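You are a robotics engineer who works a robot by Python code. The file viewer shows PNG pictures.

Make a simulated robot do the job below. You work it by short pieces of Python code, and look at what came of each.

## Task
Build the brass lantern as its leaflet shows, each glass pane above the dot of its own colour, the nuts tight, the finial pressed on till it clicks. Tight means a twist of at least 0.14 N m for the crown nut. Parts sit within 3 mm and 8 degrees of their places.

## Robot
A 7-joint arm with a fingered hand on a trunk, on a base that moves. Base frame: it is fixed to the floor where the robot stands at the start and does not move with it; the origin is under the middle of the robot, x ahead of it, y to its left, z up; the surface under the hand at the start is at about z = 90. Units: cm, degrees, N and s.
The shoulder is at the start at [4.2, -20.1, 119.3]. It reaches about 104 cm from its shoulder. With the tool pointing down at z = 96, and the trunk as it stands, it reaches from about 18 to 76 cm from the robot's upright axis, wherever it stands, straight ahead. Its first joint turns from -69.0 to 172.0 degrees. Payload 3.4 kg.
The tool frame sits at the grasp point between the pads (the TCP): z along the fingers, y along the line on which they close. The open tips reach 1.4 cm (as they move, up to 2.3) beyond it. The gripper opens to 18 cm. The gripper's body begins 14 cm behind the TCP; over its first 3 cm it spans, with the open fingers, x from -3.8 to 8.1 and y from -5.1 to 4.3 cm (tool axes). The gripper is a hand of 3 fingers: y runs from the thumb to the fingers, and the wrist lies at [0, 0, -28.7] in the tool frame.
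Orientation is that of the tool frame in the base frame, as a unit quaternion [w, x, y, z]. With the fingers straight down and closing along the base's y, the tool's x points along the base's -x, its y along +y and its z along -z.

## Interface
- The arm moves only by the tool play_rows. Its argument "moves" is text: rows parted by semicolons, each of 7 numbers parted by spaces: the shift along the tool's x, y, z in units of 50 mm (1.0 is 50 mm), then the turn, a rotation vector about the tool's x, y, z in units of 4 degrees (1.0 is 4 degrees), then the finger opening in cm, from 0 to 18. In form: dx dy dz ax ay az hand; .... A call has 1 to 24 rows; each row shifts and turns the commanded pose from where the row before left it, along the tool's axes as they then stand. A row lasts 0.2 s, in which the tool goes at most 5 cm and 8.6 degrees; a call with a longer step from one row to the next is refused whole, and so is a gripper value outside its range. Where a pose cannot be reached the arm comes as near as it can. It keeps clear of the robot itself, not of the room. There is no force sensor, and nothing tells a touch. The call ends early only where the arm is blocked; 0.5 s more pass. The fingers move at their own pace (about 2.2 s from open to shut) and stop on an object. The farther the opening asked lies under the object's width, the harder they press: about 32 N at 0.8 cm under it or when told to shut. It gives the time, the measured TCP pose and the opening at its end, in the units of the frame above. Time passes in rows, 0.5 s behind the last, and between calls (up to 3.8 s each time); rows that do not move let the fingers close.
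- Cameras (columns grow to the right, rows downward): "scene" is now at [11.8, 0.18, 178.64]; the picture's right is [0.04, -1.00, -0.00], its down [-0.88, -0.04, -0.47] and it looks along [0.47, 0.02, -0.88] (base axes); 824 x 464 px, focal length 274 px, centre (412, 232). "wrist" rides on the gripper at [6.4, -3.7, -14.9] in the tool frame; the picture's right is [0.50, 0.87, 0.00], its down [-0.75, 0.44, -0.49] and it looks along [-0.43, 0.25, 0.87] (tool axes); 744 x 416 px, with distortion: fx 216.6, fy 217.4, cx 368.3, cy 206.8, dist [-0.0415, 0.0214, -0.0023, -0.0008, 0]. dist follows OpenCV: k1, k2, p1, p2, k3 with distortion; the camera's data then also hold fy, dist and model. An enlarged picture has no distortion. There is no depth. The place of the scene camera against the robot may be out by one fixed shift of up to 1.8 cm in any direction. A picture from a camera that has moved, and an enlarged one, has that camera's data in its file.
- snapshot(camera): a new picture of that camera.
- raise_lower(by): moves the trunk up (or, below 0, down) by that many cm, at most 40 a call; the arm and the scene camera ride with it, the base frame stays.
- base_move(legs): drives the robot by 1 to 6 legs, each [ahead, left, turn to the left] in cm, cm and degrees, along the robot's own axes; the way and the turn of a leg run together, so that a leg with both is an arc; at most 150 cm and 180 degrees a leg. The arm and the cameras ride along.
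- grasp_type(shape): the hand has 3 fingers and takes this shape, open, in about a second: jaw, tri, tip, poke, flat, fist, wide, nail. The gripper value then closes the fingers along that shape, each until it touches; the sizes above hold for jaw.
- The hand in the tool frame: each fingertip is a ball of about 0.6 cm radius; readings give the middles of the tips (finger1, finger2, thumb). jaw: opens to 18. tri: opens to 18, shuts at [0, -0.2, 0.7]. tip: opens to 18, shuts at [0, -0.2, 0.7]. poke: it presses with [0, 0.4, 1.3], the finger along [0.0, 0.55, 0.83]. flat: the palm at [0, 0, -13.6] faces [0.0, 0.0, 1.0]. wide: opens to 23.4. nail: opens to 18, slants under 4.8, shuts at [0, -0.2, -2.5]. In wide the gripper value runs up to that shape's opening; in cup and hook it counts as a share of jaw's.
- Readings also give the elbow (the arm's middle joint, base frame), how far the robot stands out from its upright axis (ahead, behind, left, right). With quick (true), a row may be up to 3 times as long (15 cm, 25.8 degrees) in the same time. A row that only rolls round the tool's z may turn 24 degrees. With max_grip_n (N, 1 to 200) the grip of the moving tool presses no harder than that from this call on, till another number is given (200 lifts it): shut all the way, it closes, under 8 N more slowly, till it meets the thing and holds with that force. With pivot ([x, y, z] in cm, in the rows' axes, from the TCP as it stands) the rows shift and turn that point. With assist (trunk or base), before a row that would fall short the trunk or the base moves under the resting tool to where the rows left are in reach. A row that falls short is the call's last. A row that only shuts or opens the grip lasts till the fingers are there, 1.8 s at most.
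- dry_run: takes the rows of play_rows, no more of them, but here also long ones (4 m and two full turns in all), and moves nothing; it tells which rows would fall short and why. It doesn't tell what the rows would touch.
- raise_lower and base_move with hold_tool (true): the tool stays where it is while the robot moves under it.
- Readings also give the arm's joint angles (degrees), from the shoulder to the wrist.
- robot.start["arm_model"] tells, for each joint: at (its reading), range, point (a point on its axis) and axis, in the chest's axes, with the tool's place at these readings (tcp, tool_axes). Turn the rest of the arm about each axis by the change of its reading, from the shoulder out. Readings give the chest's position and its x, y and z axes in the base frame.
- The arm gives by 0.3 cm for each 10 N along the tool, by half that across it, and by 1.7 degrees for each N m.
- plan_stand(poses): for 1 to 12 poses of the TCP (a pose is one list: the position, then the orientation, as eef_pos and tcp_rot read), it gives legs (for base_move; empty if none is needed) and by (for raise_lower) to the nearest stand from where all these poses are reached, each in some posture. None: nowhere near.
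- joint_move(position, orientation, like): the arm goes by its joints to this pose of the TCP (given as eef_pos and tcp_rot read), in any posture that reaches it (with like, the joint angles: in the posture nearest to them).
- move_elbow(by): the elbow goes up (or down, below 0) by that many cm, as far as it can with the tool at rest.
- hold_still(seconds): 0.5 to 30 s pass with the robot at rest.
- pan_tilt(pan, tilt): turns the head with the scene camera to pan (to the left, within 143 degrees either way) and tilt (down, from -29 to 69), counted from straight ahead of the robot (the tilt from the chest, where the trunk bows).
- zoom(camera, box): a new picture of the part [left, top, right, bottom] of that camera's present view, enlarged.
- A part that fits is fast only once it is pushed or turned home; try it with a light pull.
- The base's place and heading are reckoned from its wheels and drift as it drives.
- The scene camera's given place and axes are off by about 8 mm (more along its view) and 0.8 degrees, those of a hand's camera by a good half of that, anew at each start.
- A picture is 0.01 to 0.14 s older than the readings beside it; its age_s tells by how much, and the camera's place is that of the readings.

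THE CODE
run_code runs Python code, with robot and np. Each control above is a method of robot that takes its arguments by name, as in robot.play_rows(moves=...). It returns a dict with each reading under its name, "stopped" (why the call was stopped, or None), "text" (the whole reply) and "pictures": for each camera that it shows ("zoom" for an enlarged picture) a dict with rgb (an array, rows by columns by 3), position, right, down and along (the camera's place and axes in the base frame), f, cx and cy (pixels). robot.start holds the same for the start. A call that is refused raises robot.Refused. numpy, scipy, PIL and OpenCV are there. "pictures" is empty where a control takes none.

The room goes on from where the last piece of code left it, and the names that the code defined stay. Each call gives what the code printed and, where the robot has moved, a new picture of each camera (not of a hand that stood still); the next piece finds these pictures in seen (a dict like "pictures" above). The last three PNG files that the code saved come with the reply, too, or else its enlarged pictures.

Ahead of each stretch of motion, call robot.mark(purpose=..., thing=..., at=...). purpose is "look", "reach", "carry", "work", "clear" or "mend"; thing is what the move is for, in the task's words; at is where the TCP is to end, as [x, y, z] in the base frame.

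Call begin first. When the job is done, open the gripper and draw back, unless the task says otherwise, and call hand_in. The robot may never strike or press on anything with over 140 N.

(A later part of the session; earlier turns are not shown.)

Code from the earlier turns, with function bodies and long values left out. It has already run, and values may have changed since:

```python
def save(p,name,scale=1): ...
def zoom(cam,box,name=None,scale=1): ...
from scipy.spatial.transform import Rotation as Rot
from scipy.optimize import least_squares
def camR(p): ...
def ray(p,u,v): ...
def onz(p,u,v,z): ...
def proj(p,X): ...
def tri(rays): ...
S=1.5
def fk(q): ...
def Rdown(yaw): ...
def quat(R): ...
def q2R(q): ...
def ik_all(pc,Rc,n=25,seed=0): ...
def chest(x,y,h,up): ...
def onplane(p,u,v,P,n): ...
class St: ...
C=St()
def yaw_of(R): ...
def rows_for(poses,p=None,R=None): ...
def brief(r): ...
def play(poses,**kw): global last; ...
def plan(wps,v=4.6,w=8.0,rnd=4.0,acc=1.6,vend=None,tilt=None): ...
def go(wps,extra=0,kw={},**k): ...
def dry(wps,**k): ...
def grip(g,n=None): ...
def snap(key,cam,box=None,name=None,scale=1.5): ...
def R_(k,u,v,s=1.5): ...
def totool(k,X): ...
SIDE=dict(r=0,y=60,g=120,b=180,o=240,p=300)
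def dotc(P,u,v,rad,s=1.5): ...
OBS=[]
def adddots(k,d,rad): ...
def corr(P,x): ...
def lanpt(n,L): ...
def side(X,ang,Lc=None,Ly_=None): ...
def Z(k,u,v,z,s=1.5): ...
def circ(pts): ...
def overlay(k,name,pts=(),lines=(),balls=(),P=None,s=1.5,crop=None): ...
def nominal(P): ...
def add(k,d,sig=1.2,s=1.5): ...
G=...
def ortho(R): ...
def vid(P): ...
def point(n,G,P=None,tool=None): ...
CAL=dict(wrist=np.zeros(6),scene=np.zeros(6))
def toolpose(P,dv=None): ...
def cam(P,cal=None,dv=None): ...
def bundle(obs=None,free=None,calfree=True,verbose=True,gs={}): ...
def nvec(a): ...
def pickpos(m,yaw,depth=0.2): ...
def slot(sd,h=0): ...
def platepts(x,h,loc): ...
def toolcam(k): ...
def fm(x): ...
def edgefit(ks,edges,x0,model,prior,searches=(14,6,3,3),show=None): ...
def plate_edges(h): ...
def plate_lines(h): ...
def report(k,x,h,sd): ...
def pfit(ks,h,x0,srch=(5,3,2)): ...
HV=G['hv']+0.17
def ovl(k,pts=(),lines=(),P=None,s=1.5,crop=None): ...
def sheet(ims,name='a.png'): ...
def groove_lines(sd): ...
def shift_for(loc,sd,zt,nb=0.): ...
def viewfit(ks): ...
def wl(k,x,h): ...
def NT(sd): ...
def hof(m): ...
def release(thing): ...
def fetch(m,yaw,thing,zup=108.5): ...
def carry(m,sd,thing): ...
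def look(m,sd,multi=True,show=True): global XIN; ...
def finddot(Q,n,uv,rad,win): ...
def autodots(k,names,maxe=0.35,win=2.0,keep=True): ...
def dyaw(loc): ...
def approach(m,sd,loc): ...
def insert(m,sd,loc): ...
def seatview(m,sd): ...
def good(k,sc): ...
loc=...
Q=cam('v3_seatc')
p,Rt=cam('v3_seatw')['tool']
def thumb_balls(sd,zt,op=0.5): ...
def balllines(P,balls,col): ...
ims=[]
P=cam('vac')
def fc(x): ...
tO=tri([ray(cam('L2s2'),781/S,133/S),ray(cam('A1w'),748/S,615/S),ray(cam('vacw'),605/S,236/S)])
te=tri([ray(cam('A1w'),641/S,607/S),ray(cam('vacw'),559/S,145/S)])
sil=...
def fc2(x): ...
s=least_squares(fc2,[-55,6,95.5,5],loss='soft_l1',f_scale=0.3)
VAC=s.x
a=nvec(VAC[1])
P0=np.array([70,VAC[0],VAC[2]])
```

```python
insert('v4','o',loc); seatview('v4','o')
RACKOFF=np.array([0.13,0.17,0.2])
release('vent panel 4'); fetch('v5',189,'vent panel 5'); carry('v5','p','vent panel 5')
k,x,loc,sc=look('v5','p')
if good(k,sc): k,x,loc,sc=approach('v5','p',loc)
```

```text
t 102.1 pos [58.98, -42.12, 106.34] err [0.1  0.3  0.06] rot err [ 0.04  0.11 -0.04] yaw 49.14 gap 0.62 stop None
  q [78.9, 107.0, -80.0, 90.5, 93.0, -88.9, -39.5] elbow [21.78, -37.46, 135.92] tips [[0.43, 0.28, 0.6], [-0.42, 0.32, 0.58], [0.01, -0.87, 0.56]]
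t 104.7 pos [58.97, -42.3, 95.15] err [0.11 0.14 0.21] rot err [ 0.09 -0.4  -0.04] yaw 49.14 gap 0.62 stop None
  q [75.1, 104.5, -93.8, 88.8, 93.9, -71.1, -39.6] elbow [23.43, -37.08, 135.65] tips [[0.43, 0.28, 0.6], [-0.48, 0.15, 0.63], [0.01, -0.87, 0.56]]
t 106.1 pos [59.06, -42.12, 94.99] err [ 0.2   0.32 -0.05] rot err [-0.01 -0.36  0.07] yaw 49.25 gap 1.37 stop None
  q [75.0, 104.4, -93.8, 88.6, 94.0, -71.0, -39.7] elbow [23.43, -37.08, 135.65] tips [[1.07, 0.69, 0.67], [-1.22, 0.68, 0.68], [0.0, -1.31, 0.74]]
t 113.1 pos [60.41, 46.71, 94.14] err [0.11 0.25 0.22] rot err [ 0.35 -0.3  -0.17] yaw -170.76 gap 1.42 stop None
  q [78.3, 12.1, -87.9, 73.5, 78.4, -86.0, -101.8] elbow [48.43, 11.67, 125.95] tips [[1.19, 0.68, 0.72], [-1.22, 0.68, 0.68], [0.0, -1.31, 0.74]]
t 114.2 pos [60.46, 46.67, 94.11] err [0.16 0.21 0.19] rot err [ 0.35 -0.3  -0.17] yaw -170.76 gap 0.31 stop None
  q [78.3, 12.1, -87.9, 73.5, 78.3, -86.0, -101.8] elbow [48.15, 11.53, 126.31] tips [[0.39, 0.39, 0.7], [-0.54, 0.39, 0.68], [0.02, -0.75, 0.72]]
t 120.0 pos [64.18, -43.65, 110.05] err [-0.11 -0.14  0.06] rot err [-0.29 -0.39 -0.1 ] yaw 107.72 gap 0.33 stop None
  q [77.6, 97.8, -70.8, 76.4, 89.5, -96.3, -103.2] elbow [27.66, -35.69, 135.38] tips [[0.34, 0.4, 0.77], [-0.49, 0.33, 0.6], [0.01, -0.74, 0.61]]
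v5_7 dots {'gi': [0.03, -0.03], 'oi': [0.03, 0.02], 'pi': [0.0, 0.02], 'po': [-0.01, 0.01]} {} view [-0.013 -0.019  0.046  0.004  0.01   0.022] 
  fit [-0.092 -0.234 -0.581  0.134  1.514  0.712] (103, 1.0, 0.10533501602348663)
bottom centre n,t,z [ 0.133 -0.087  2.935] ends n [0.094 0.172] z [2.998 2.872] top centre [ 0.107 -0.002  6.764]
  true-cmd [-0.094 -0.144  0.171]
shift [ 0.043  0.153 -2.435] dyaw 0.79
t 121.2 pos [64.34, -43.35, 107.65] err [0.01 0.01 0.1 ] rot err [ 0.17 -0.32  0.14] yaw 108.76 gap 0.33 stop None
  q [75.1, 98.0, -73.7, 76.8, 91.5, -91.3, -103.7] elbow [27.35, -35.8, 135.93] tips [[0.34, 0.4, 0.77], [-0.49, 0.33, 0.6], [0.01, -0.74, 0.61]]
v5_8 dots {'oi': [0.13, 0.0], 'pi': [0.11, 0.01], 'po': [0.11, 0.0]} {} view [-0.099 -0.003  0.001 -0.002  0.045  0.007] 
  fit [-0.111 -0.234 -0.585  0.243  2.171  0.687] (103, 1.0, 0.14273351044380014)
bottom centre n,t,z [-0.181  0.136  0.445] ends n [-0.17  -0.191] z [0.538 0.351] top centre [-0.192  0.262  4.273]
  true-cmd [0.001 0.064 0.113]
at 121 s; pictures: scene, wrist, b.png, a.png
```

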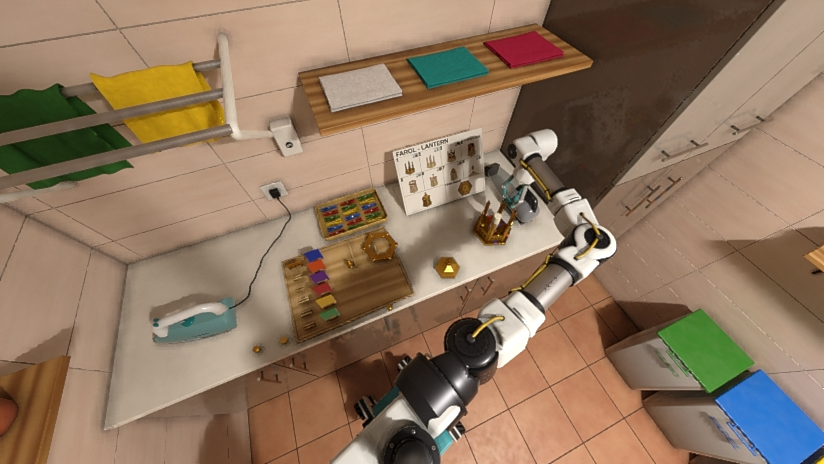

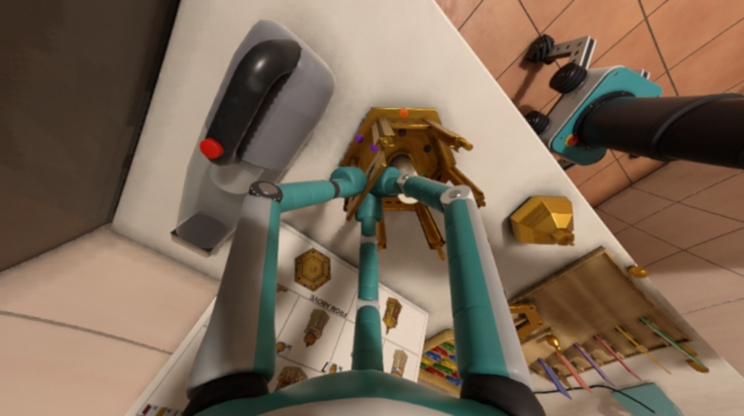

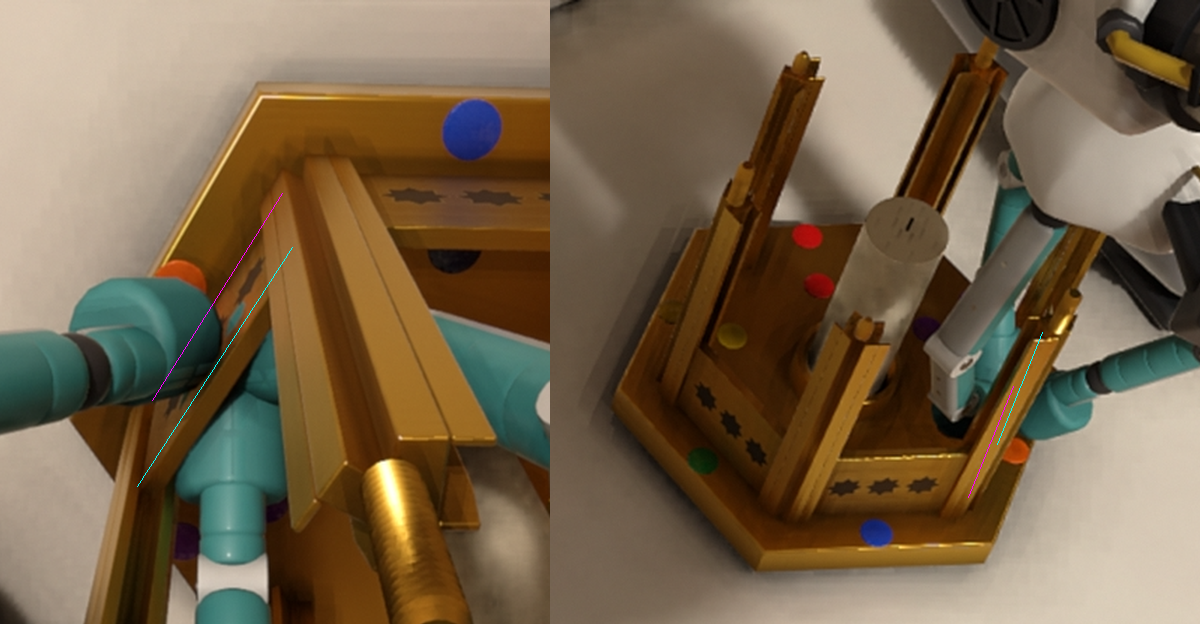

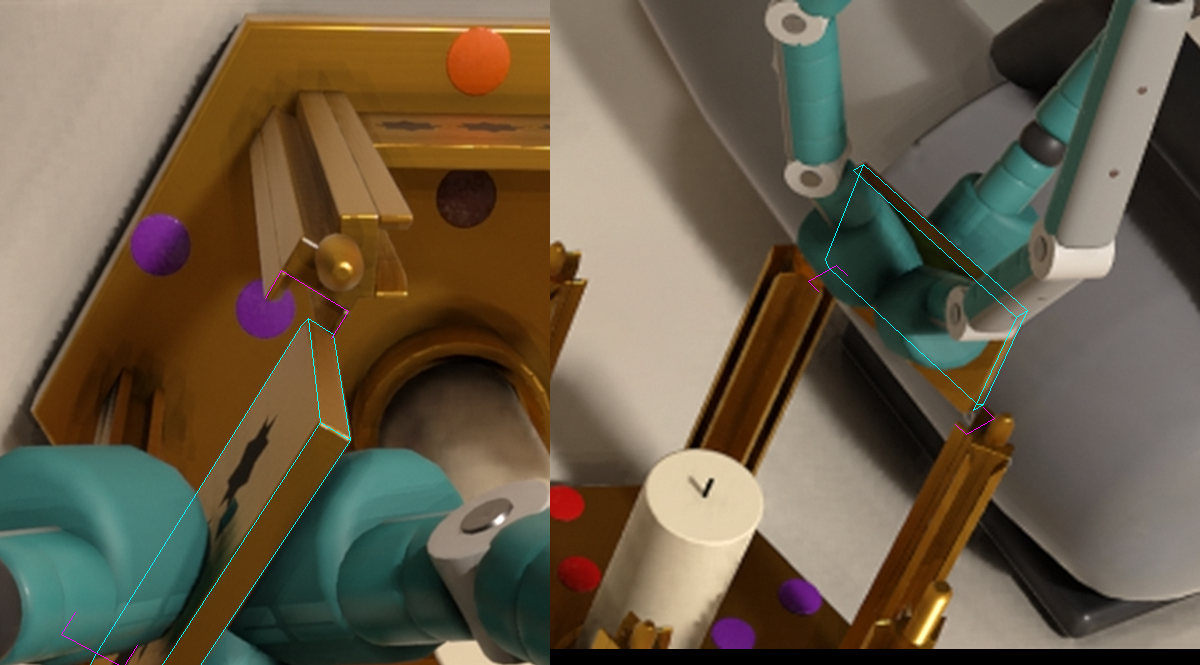

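```python
OFFT=np.array([-0.01,0.09,0.11])
def approach(m,sd,loc):
    off=cam(k+'a')['tool'][0]-C.p
    d=shift_for(loc,sd,0.5,0.0)+0.8*(off-OFFT); print('shift',d,'dyaw',round(dyaw(loc),2))
    go([(C.p+d*[1,1,0.2],C.yaw+dyaw(loc),None),(C.p+d,C.yaw+dyaw(loc),None)],v=1.2,acc=0.7,vend=0.5,rnd=0.3)
    return look(m,sd,multi=False)
l2=loc.copy(); l2[:2,0]*=1.3; l2[:2,1]*=1.2
insert('v5','p',l2); seatview('v5','p')
release('vent panel 5'); fetch('v6',189,'vent panel 6'); carry('v6','r','vent panel 6')
k,x,loc,sc=look('v6','r')
if good(k,sc): k,x,loc,sc=approach('v6','r',loc)
```

```text
t 122.4 pos [64.29, -43.44, 106.32] err [0.04 0.09 0.06] rot err [ 0.17 -0.32  0.14] yaw 108.76 gap 0.33 stop None
  q [74.1, 98.3, -75.1, 77.0, 92.2, -89.1, -103.8] elbow [27.48, -35.88, 136.07] tips [[0.34, 0.4, 0.77], [-0.49, 0.33, 0.6], [0.01, -0.74, 0.61]]
t 124.9 pos [64.26, -43.43, 95.19] err [0.04 0.12 0.28] rot err [ 0.06 -0.34  0.14] yaw 108.75 gap 0.33 stop None
  q [65.8, 95.4, -84.6, 74.4, 97.2, -72.0, -104.7] elbow [28.97, -35.27, 134.9] tips [[0.32, 0.38, 0.67], [-0.36, 0.26, 0.54], [-0.02, -0.75, 0.71]]
t 126.3 pos [64.28, -43.28, 95.09] err [0.06 0.27 0.08] rot err [ 0.26 -0.19  0.28] yaw 108.89 gap 1.51 stop None
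  q [65.7, 95.2, -84.7, 74.2, 97.4, -71.8, -104.9] elbow [29.18, -34.73, 134.88] tips [[1.05, 0.67, 0.73], [-1.08, 0.73, 0.66], [0.0, -1.34, 0.7]]
t 133.7 pos [65.49, 47.49, 94.12] err [0.04 0.2  0.2 ] rot err [ 0.25 -0.06 -0.27] yaw -171.08 gap 1.68 stop None
  q [77.3, 5.7, -84.1, 55.7, 76.4, -86.2, -113.3] elbow [46.56, 15.6, 126.01] tips [[1.18, 0.63, 0.75], [-1.18, 0.72, 0.71], [-0.04, -1.51, 0.69]]
t 135.0 pos [65.47, 47.54, 94.11] err [0.02 0.25 0.19] rot err [ 0.25 -0.06 -0.27] yaw -171.08 gap 0.33 stop None
  q [77.3, 5.7, -84.1, 55.7, 76.4, -86.2, -113.3] elbow [46.56, 15.6, 126.01] tips [[0.41, 0.46, 0.68], [-0.53, 0.42, 0.56], [0.01, -0.76, 0.65]]
t 141.3 pos [68.06, -39.12, 110.22] err [0.05 0.29 0.23] rot err [ 0.23 -0.11  0.25] yaw 168.07 gap 0.3 stop None
  q [71.6, 92.0, -63.7, 74.9, 88.5, -97.2, -159.1] elbow [31.08, -33.92, 134.97] tips [[0.34, 0.27, 0.68], [-0.53, 0.24, 0.62], [0.01, -0.76, 0.65]]
v6_9 dots {'ri': [0.1, 0.17], 'ro': [0.1, 0.15], 'oi': [0.08, 0.14], 'pi': [0.08, 0.14], 'po': [0.1, 0.12]} {} view [-0.081 -0.116 -0.041 -0.06   0.041 -0.009] 
  fit [ 0.028 -0.33  -0.498 -1.067  0.895 -0.242] (103, 1.0, 0.10557623138487283)
bottom centre n,t,z [-0.072  0.054  2.808] ends n [-0.053 -0.092] z [2.841 2.774] top centre [-0.002  0.099  6.637]
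  true-cmd [-0.045  0.205  0.129]
shift [ 0.032  0.025 -2.293] dyaw -0.39
t 142.8 pos [67.94, -39.35, 107.75] err [-0.1   0.03  0.05] rot err [ 0.04 -0.41 -0.02] yaw 167.41 gap 0.35 stop None
  q [69.3, 92.6, -65.6, 75.5, 89.7, -93.0, -158.4] elbow [30.77, -34.43, 135.01] tips [[0.34, 0.27, 0.68], [-0.53, 0.24, 0.62], [0.01, -0.76, 0.65]]
v6_10 dots {'ro': [0.01, -0.04], 'oi': [0.02, -0.05], 'pi': [0.01, -0.03], 'po': [0.01, -0.05]} {} view [-0.009  0.035  0.004  0.016  0.007 -0.008] 
  fit [ 0.043 -0.333 -0.542 -0.491  1.266 -0.579] (103, 0.9902912621359223, 0.05443946410062145)
bottom centre n,t,z [ 0.042 -0.05   0.411] ends n [0.051 0.034] z [0.463 0.359] top centre [0.055 0.02  4.241]
  true-cmd [-0.033  0.109 -0.021]
at 143 s; pictures: scene, wrist, b.png, a.png
```

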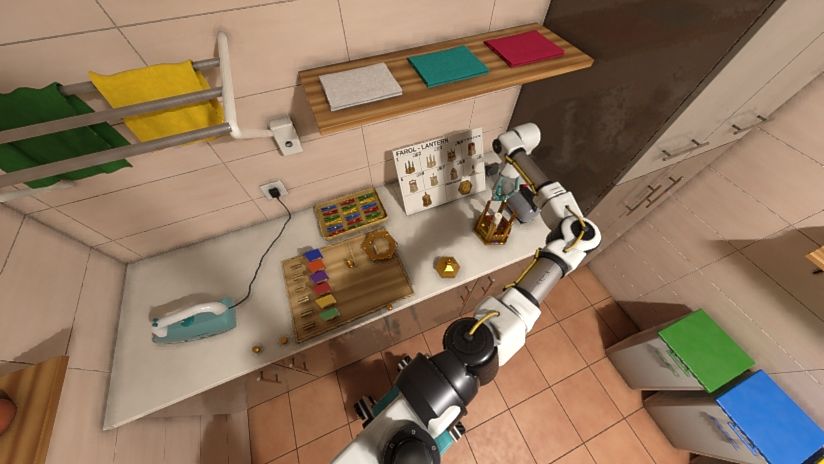

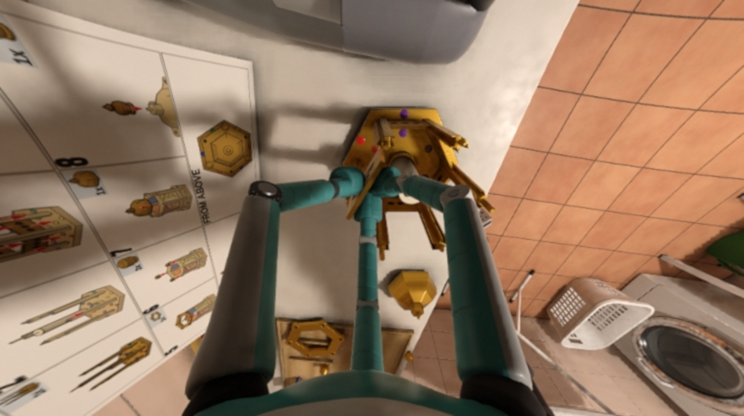

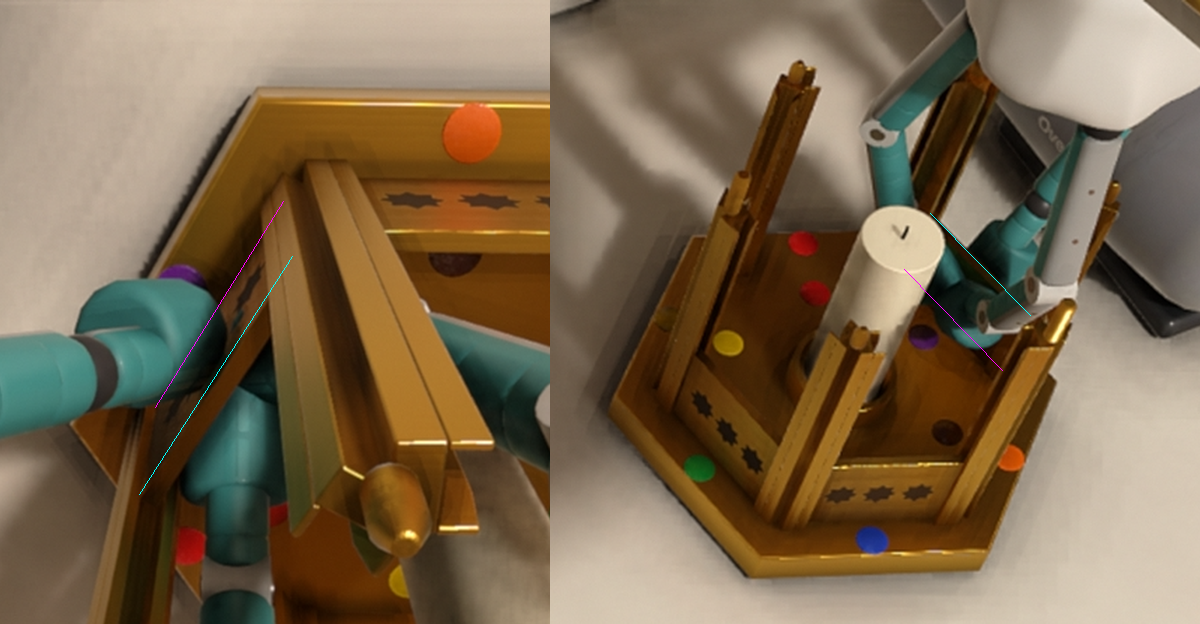

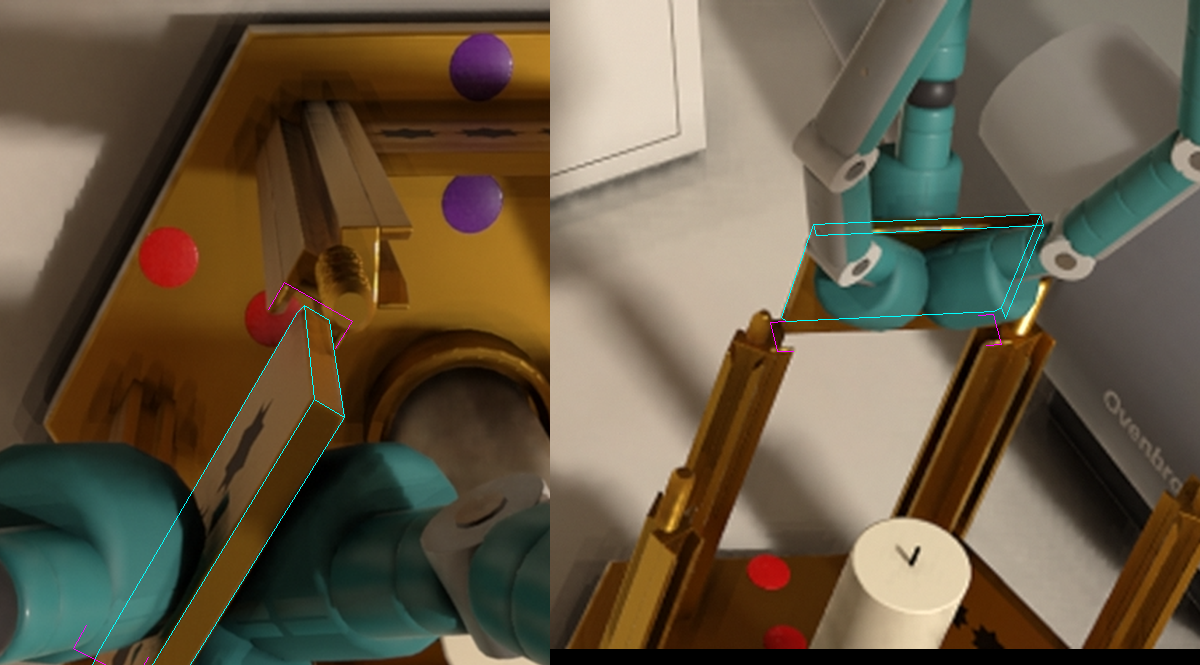

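```python
insert('v6','r',loc); seatview('v6','r')
s=bundle(verbose=False); print({k_:round(float(G[k_]),3) for k_ in list(G)[:19]},CAL)
YAW={k_:((G['yaw']+a+360)%360-180) for k_,a in SIDE.items()}; HP=G['hp']+0.17
def plate_edges(h):
    w2=G['w']/2; t2=G['th']/2
    return [((w2,-t2,0),(-w2,-t2,0),.04,.96,16),((w2,t2,0),(-w2,t2,0),.04,.96,20),((w2,-t2,0),(w2,t2,0),.3,.7,3),((-w2,-t2,0),(-w2,t2,0),.25,.75,6),
      ((w2,t2,0),(w2,t2,h),.06,.9,14),((w2,-t2,0),(w2,-t2,h),.1,.85,5),((w2,-t2,h),(-w2,-t2,h),.06,.42 if h<5 else .58,12),((-w2,-t2,0),(-w2,-t2,2.8),.1,.9,10),((w2,-t2,h-.15),(w2,t2,h-.15),.3,.7,4)]
def carry(m,sd,thing):
    h=hof(m); nn,tt=NT(sd); T=slot(sd)-0.25*nn-OFFT; T[2]=G['z']+G['H']+2.75+h-0.55-OFFT[2]
    robot.mark(purpose='carry',thing=thing,at=[T[0],T[1],G['z']+HV+HP-0.55])
    p0=C.p.copy(); y0=C.yaw; a=p0+[0,0,9.5]-2.5*nvec(99); b=T+[0,0,1.0]; c=p0+[0,0,11]-12*nvec(99); c[0]=min(c[0],61); mid=np.array([55.5,-5,113])
    r=go([(p0+[0,0,2.5],None,None),(a,y0,None),(c,y0+(YAW[sd]-y0)*0.1,None),(mid,y0+(YAW[sd]-y0)*0.55,None),(b,YAW[sd],None),(T,YAW[sd],None)],rnd=[1,4,6,15,1.0],v=4.9,acc=1.2)
    if r['stopped']: raise Exception('stopped')
release('vent panel 6'); fetch('pr',189,'red pane'); carry('pr','r','red pane')
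XIN=np.array([0,-0.27,-0.55,0.3,0.5,0.3])
k,x,loc,sc=look('pr','r')
```

```text
t 144.2 pos [67.98, -39.13, 106.46] err [-0.04  0.21  0.02] rot err [ 0.04 -0.41 -0.02] yaw 167.41 gap 0.42 stop None
  q [68.2, 92.7, -66.5, 75.8, 90.3, -91.1, -158.2] elbow [30.77, -34.43, 135.01] tips [[0.34, 0.27, 0.68], [-0.53, 0.24, 0.62], [0.01, -0.76, 0.65]]
t 147.1 pos [68.03, -39.23, 95.22] err [0.04 0.12 0.13] rot err [ 0.04 -0.41 -0.02] yaw 167.41 gap 0.42 stop None
  q [58.6, 90.4, -73.7, 73.4, 94.4, -74.8, -159.0] elbow [31.68, -33.84, 133.29] tips [[0.41, 0.24, 0.69], [-0.53, 0.24, 0.62], [0.01, -0.76, 0.65]]
{'x': 62.545, 'y': -38.137, 'z': 91.939, 'yaw': -12.146, 'ri': 4.482, 'ro': 6.932, 'ap': 5.874, 'hw': 0.492, 'te': 2.51, 'tk': 2.906, 'H': 12.077, 'Rk': 6.792, 'Hs': 14.197, 'Hp': 12.974, 'w': 5.692, 'th': 0.364, 'hv': 3.655, 'hp': 7.741, 'z0': 90.794} {'wrist': array([ 0.071,  0.489, -0.844,  0.553,  0.014,  0.055]), 'scene': array([ 0.185,  0.95 , -1.163,  0.681,  0.147,  0.097])}
t 149.1 pos [68.05, -39.2, 95.19] err [ 0.06  0.15 -0.  ] rot err [ 0.04 -0.41 -0.02] yaw 167.41 gap 1.42 stop None
  q [58.6, 90.4, -73.8, 73.3, 94.4, -74.8, -159.1] elbow [31.68, -33.84, 133.29] tips [[1.18, 0.71, 0.77], [-1.15, 0.71, 0.73], [-0.02, -1.31, 0.7]]
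t 154.8 pos [51.47, 36.55, 98.32] err [0.13 0.08 0.29] rot err [ 0.13 -0.56  0.17] yaw -170.76 gap 1.53 stop None
  q [73.8, 29.3, -80.9, 109.3, 76.0, -95.6, -85.1] elbow [50.03, -0.0, 124.33] tips [[1.26, 0.64, 0.71], [-1.15, 0.71, 0.73], [-0.01, -1.42, 0.75]]
t 156.1 pos [51.47, 36.56, 98.32] err [0.13 0.09 0.29] rot err [ 0.2  -0.47  0.17] yaw -170.76 gap 0.14 stop None
  q [73.8, 29.2, -80.9, 109.3, 76.0, -95.6, -85.1] elbow [50.02, 0.15, 124.71] tips [[0.51, 0.47, 0.68], [-0.42, 0.35, 0.69], [0.03, -0.8, 0.65]]
Traceback (most recent call last):
  File "code50", line 15, in <module>
    release('vent panel 6'); fetch('pr',189,'red pane'); carry('pr','r','red pane')
                             ~~~~~^^^^^^^^^^^^^^^^^^^^^
  File "code38", line 20, in fetch
    if not 0.18<r['finger_gap']<0.7: raise Exception('no grip')
                                     ^^^^^^^^^^^^^^^^^^^^^^^^^^
Exception: no grip
at 156 s; pictures: scene, wrist, b.png
```

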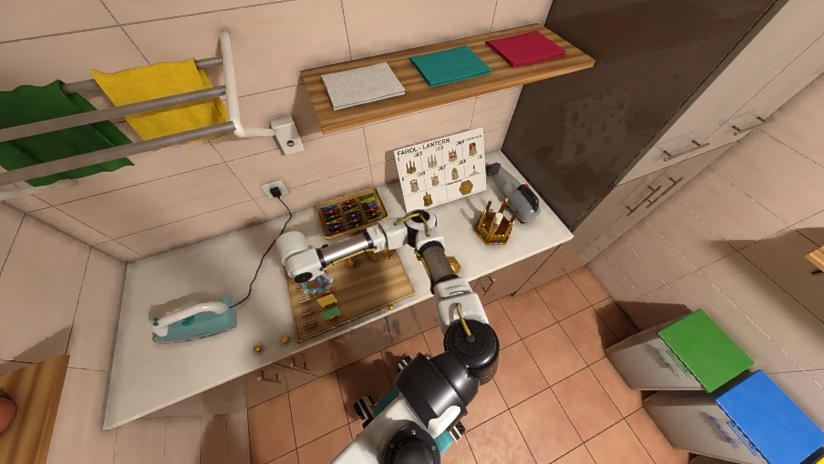

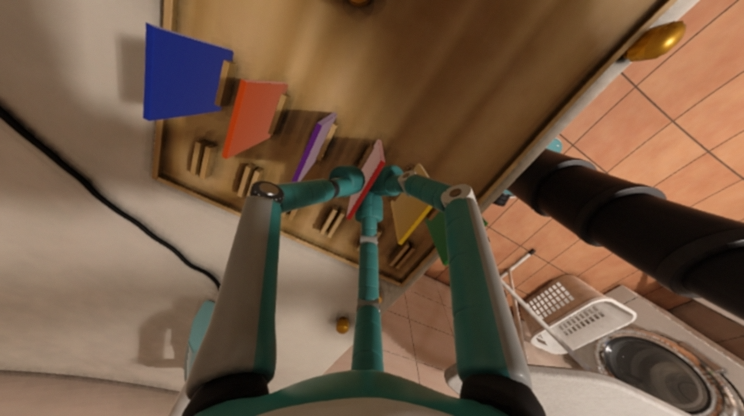

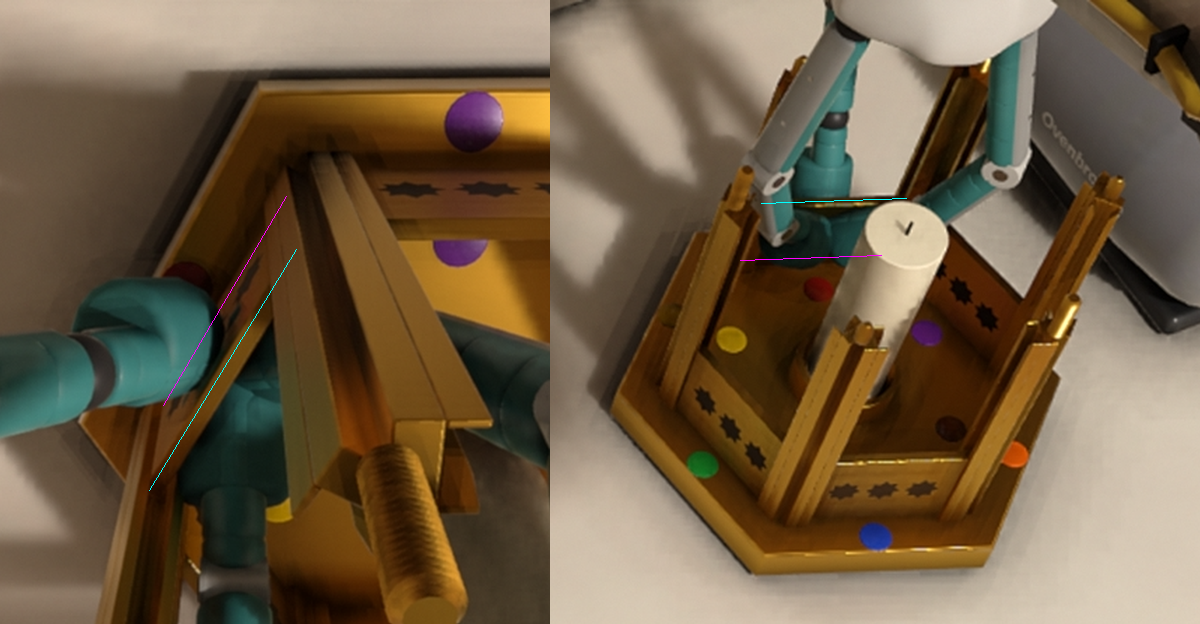

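```python
snap('pr_ga','wrist',[335,105,435,198]); snap('pr_gb','wrist',[320,175,400,230]); snap('pr_at','wrist',[130,10,470,260])
snap('S7','scene',[462,190,532,252])
rng=np.random.default_rng(0); XIN=np.array([0,-0.27,-0.3,0.3,0.5,0.3])
o=max([pfit(['pr_ga','pr_gb'],HP,XIN+rng.normal(0,1,6)*[.13,.07,.15,1,.6,.7],(10,5,3,2)) for i in range(12)],key=lambda o:o[1]*o[2]); print(o)
ls=[]
for sd in SIDE:
    nn,tt=NT(sd); c=slot(sd,HV); ls.append(([c+2.4*tt,c-2.4*tt],(0,255,255)))
sheet([ovl('pr_ga',lines=wl('pr_ga',o[0],HP),s=1.6,crop=(250,0,800,665)),ovl('S7',lines=ls,s=1.5,crop=(300,30,950,695))])
```

```text
(array([-0.043, -0.232, -0.2  , -1.56 , -1.09 ,  0.17 ]), 98, 0.9387755102040817, 0.4727886684263615)
at 156 s; pictures: a.png
```

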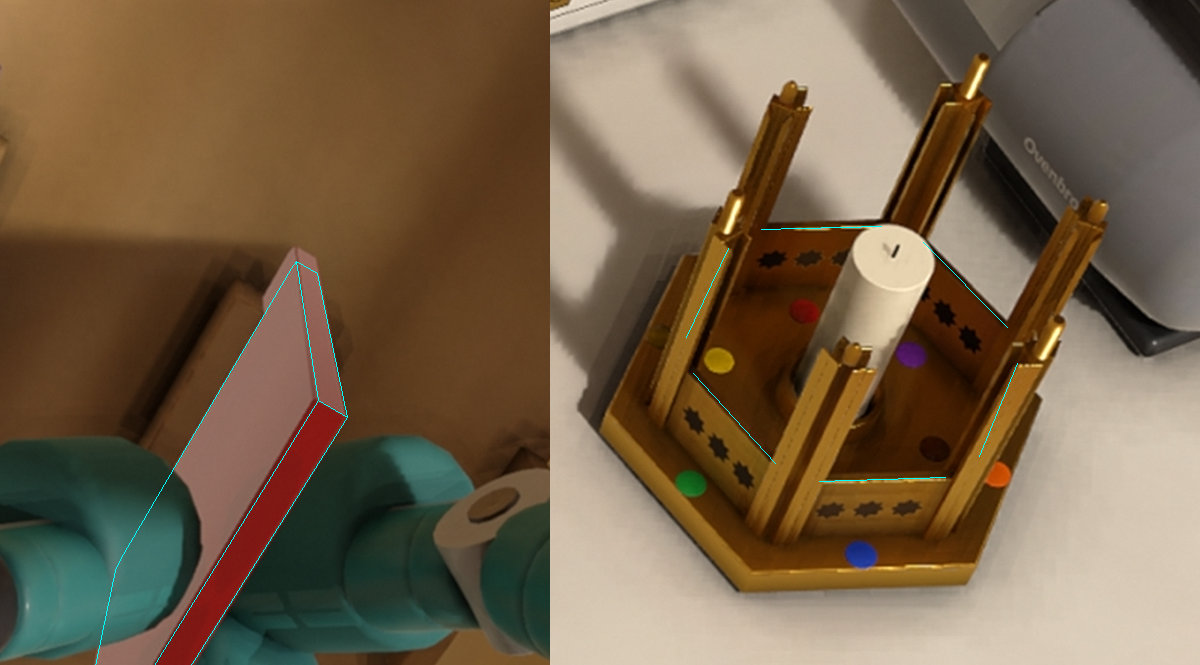

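```python
def fetch(m,yaw,thing,zup=108.5):
    yy=G[m+'a']*0.3+9.1*0.7+(yaw-9); tp=pickpos(m,yy,0.45)-RACKOFF-0.04*nvec(yy)
    robot.mark(purpose='reach',thing=thing,at=list(tp))
    y0=C.yaw; a=np.array([C.p[0],C.p[1],zup+2.0]); b=np.array([tp[0],tp[1],105]); mid=(a+b)/2; mid[0]=max(mid[0],55) if tp[0]<55 else min(mid[0],58); mid[2]=109.5
    r=go([(a,y0,1.5),(mid,(y0+yy)/2,1.6),(b,yy,1.6),(tp,yy,1.6)],rnd=[2.5,15,3.0],v=4.9,acc=1.5,vend=0.8)
    if r['stopped'] or np.abs(np.array(r['eef_pos'])-C.p).max()>0.55: raise Exception('off')
    r=grip(0,12); t=np.array(r['fingertips']); sep=t[:2,1].mean()-t[2,1]
    if not 1.0<sep<1.6: raise Exception('no grip')
carry('pr','r','red pane')
XIN=np.array([0,-0.25,-0.25,0.,0.3,0.3])
k,x,loc,sc=look('pr','r')
```

```text
t 161.3 pos [67.96, -39.29, 114.24] err [-0.09  0.12  0.22] rot err [ 0.07 -0.09  0.06] yaw 167.91 gap 0.2 stop None
  q [77.6, 90.5, -62.3, 73.3, 85.2, -104.1, -159.7] elbow [31.65, -33.73, 134.94] tips [[0.49, 0.5, 0.68], [-0.42, 0.35, 0.69], [0.01, -0.71, 0.69]]
pr_11 dots {'ri': [-0.04, 0.12], 'ro': [-0.03, 0.15], 'gi': [0.72, 0.48], 'oi': [-0.09, 0.11], 'pi': [-0.07, 0.1], 'po': [-0.06, 0.09]} {} view [ 0.014 -0.083 -0.107 -0.058 -0.025  0.107] 
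  fit [-0.01  -0.197 -0.426 -0.154  0.367 -0.054] (104, 0.9807692307692307, 0.256052262216126)
bottom centre n,t,z [-0.073 -0.099  2.607] ends n [-0.065 -0.082] z [2.625 2.589] top centre [-0.069 -0.049 10.518]
  true-cmd [-0.037  0.035  0.091]
at 161 s; pictures: scene, wrist, a.png
```

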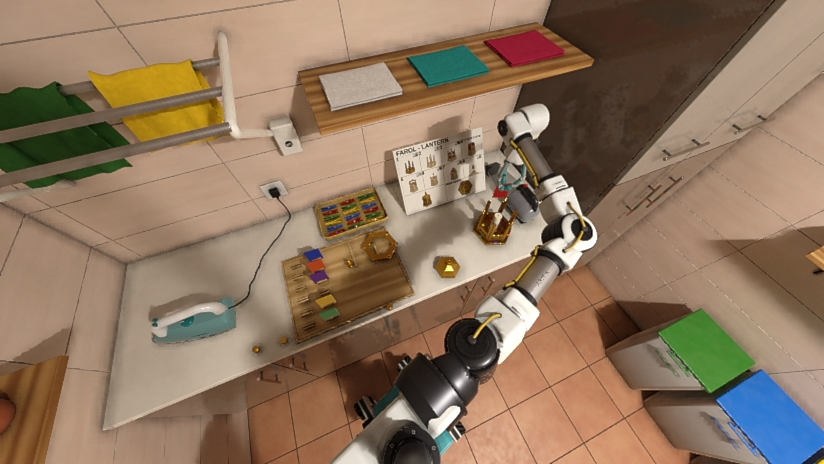

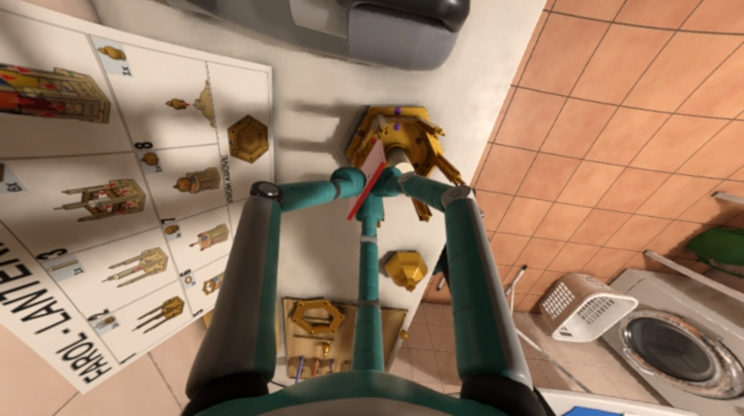

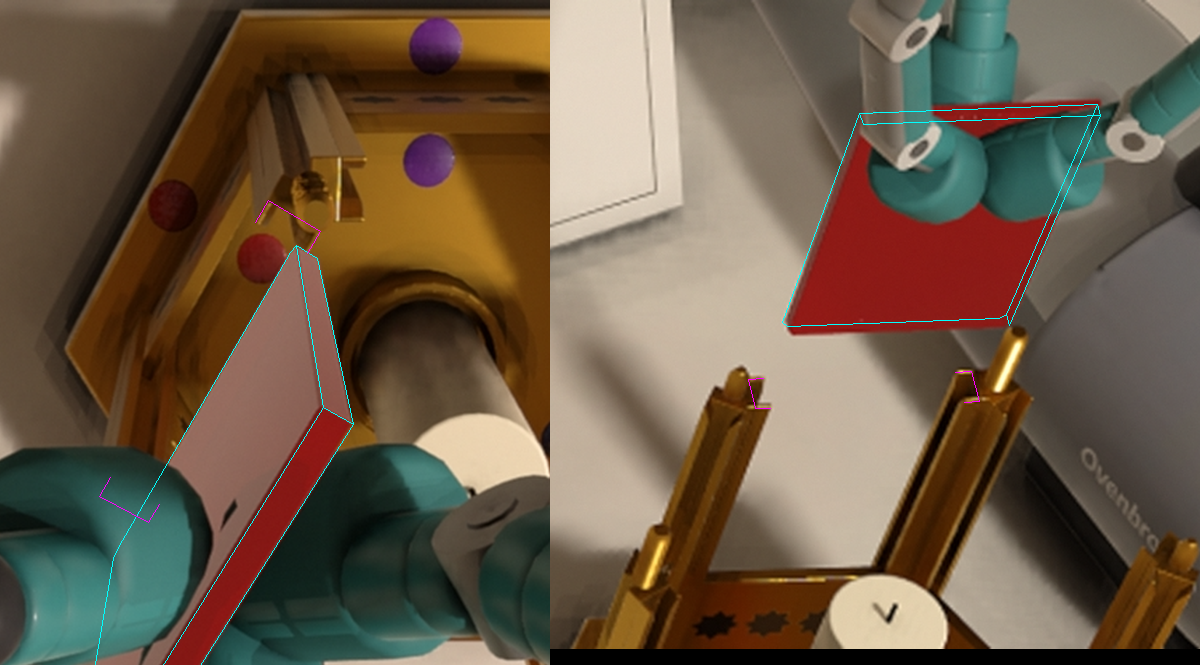

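```python
_autodots=autodots
def autodots(k,names,**kw):
    g=_autodots(k,names,**kw)
    if len(g)>=3:
        med=np.median(np.array(list(g.values())),0); bad=[n for n in g if np.linalg.norm(np.array(g[n])-med)>0.11]
        OBS[:]=[o for o in OBS if not(o[0]==k and o[1] in bad)]; g={n:v for n,v in g.items() if n not in bad}
    return g
OBS[:]=[o for o in OBS if not(o[0]==k+'w' and o[1]=='gi')]
def ready(loc):
    b=loc[:2].mean(0); ok=abs(b[0])<0.22 and abs(b[1])<0.2 and abs(dyaw(loc))<1.5
    if not ok: print('NOT READY')
    return ok
k,x,loc,sc=approach('pr','r',loc)
if good(k,sc) and ready(loc): insert('pr','r',loc); seatview('pr','r')
```

```text
shift [ 0.071  0.037 -2.122] dyaw -0.17
t 162.5 pos [68.26, -39.26, 112.03] err [0.14 0.11 0.14] rot err [ 0.07 -0.09  0.23] yaw 167.91 gap 0.2 stop None
  q [75.3, 91.1, -63.9, 74.1, 86.8, -100.5, -159.3] elbow [31.31, -34.06, 135.0] tips [[0.49, 0.5, 0.68], [-0.42, 0.35, 0.69], [0.01, -0.71, 0.69]]
pr_12 dots {'ro': [0.09, 0.04], 'oi': [0.08, 0.02], 'pi': [0.07, 0.02], 'po': [0.09, 0.01]} {} view [-0.065 -0.018 -0.01  -0.013  0.04  -0.016] 
  fit [-0.009 -0.198 -0.43  -0.139  0.371 -0.067] (104, 0.9230769230769231, 0.2687264733604737)
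bottom centre n,t,z [0.045 0.071 0.461] ends n [0.05  0.039] z [0.479 0.443] top centre [0.053 0.122 8.372]
  true-cmd [0.047 0.141 0.063]
t 163.6 pos [68.12, -39.16, 110.74] err [0.03 0.26 0.16] rot err [ 0.07 -0.09  0.23] yaw 167.91 gap 0.2 stop None
  q [74.0, 91.7, -64.9, 74.7, 87.7, -98.3, -159.0] elbow [30.89, -34.13, 134.93] tips [[0.49, 0.5, 0.68], [-0.42, 0.35, 0.69], [0.01, -0.71, 0.69]]
t 165.5 pos [68.0, -39.31, 103.35] err [-0.05  0.12  0.28] rot err [-0.02 -0.16  0.14] yaw 167.82 gap 0.24 stop None
  q [67.1, 92.6, -70.3, 75.7, 91.3, -86.5, -158.6] elbow [30.73, -34.45, 134.33] tips [[0.49, 0.5, 0.68], [-0.41, 0.45, 0.58], [0.01, -0.71, 0.69]]
at 166 s; pictures: scene, wrist, a.png, b.png
```

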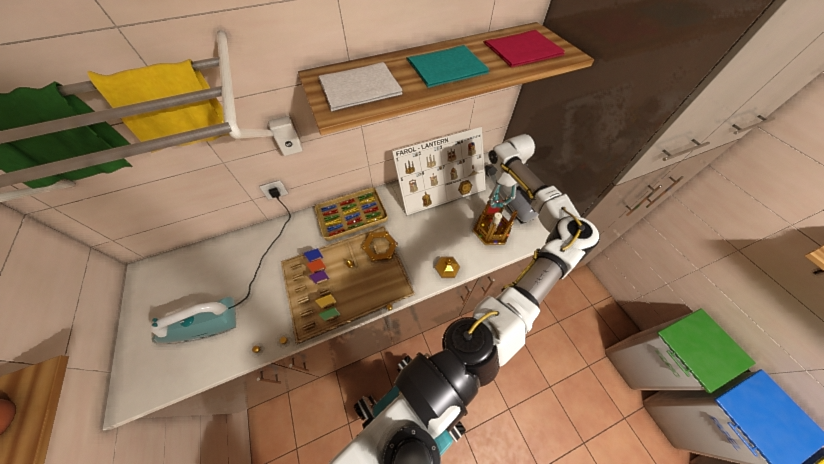

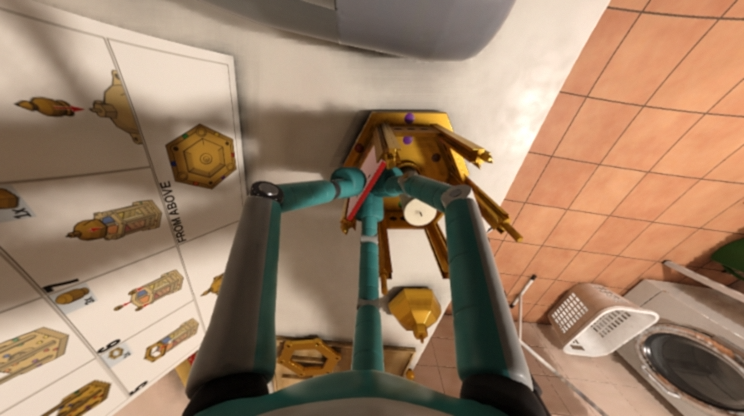

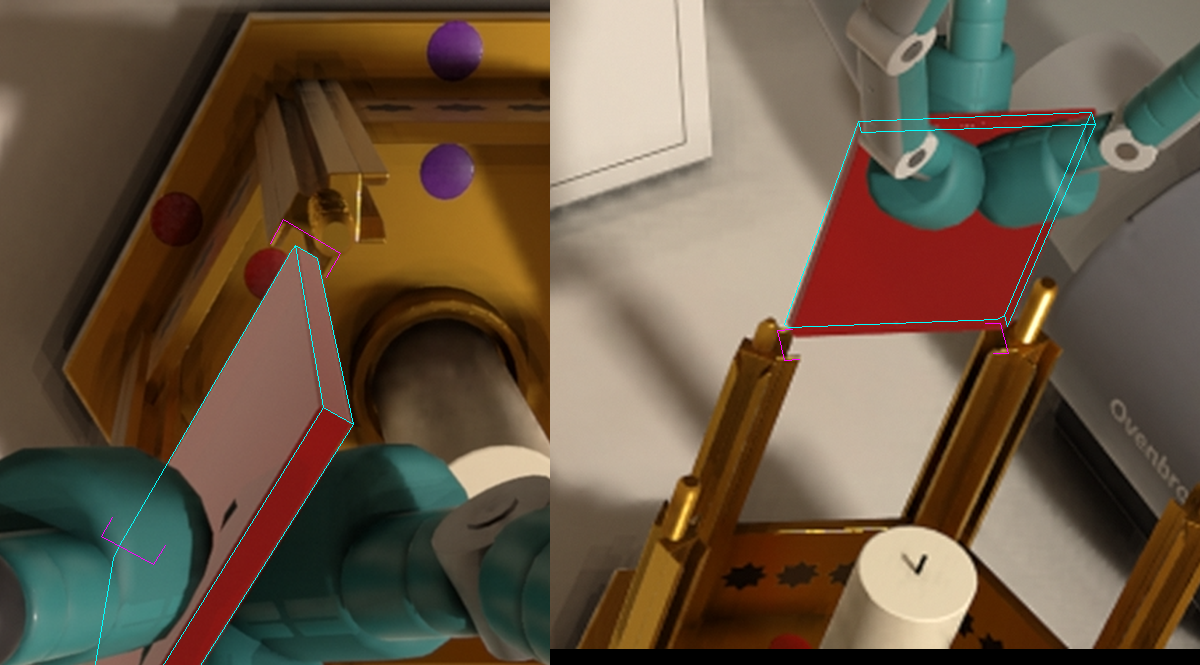

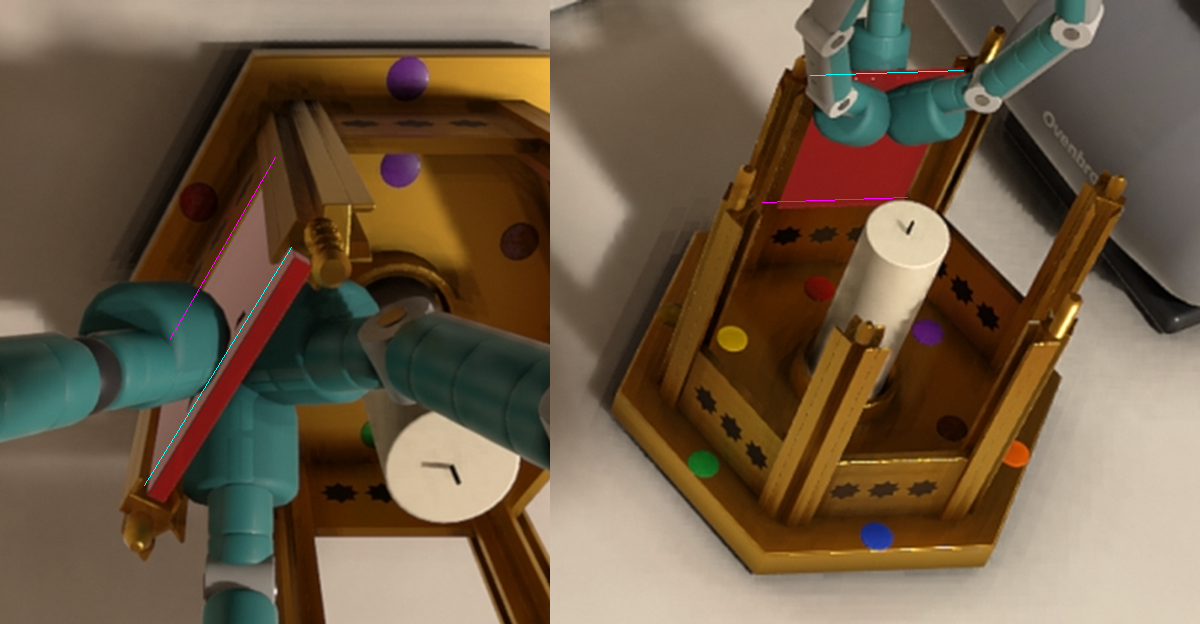

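```python
NAME=dict(r='red',p='purple',o='orange',b='blue',g='green',y='yellow')
def pane(sd,yaw,prev):
    global k,x,loc,sc,XIN
    m='p'+sd; release(NAME[prev]+' pane'); fetch(m,yaw,NAME[sd]+' pane'); carry(m,sd,NAME[sd]+' pane')
    XIN=np.array([0,-0.22,-0.55,0.,0.3,0.3])
    k,x,loc,sc=look(m,sd)
    if not good(k,sc): return
    k,x,loc,sc=approach(m,sd,loc)
    if good(k,sc) and ready(loc): insert(m,sd,loc); seatview(m,sd)
def brief(r):
    R=q2R(r['tcp_rot']); e=np.degrees(Rot.from_matrix(R@C.R.T).as_rotvec())
    print('t',r['time'],'pos',r['eef_pos'],'err',(np.array(r['eef_pos'])-C.p).round(2),'rot',e.round(2),'gap',r['finger_gap'],'stop',r['stopped'],'j7',r['joint angles'][6])
pane('p',189,'r')
```

```text
t 166.9 pos [68.0, -39.12, 103.15] err [-0.05  0.31 -0.02] rot [-0.02 -0.16  0.23] gap 1.4 stop None j7 -158.7
t 172.6 pos [56.27, 37.4, 98.24] err [-0.1   0.16  0.36] rot [ 0.42 -0.21 -0.11] gap 1.56 stop None j7 -92.6
t 173.7 pos [56.32, 37.37, 98.22] err [-0.05  0.13  0.34] rot [ 0.42 -0.21 -0.18] gap 0.27 stop None j7 -92.7
t 179.0 pos [64.13, -43.64, 113.91] err [-0.15 -0.06 -0.11] rot [ 0.13 -0.1   0.09] gap 0.41 stop None j7 -103.6
pp_13 dots {'gi': [-0.05, -0.12], 'oi': [-0.08, -0.09], 'pi': [-0.1, -0.17], 'po': [-0.1, -0.11]} {} view [ 0.061  0.09   0.029  0.057 -0.044  0.041] 
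  fit [-0.089 -0.252 -0.609  0.522  2.005  0.776] (103, 0.9902912621359223, 0.4535701377185669)
bottom centre n,t,z [ 0.113 -0.194  2.687] ends n [0.076 0.151] z [2.771 2.604] top centre [ 0.065  0.038 10.595]
  true-cmd [-0.036  0.017 -0.015]
shift [ 0.129  0.109 -2.287] dyaw 0.75
t 180.2 pos [64.42, -43.24, 111.87] err [0.01 0.23 0.14] rot [ 0.04 -0.23 -0.07] gap 0.41 stop None j7 -103.5
pp_14 dots {'gi': [0.07, -0.0], 'oi': [0.06, 0.01], 'po': [0.07, 0.02]} {} view [-0.055 -0.011  0.006 -0.001  0.035  0.003] 
  fit [-0.092 -0.251 -0.605  0.522  2.042  0.777] (103, 0.9611650485436893, 0.08194483852779365)
bottom centre n,t,z [-0.18   0.035  0.566] ends n [-0.188 -0.173] z [0.659 0.473] top centre [-0.246  0.294  8.472]
  true-cmd [-0.023  0.278  0.154]
t 181.5 pos [64.32, -43.31, 110.52] err [-0.09  0.27  0.21] rot [ 0.02 -0.11 -0.07] gap 0.41 stop None j7 -103.5
t 183.3 pos [64.31, -43.52, 103.08] err [-0.04  0.15  0.28] rot [ 0.06 -0.34 -0.19] gap 0.41 stop None j7 -103.8
at 183 s; pictures: scene, wrist, a.png, b.png
```

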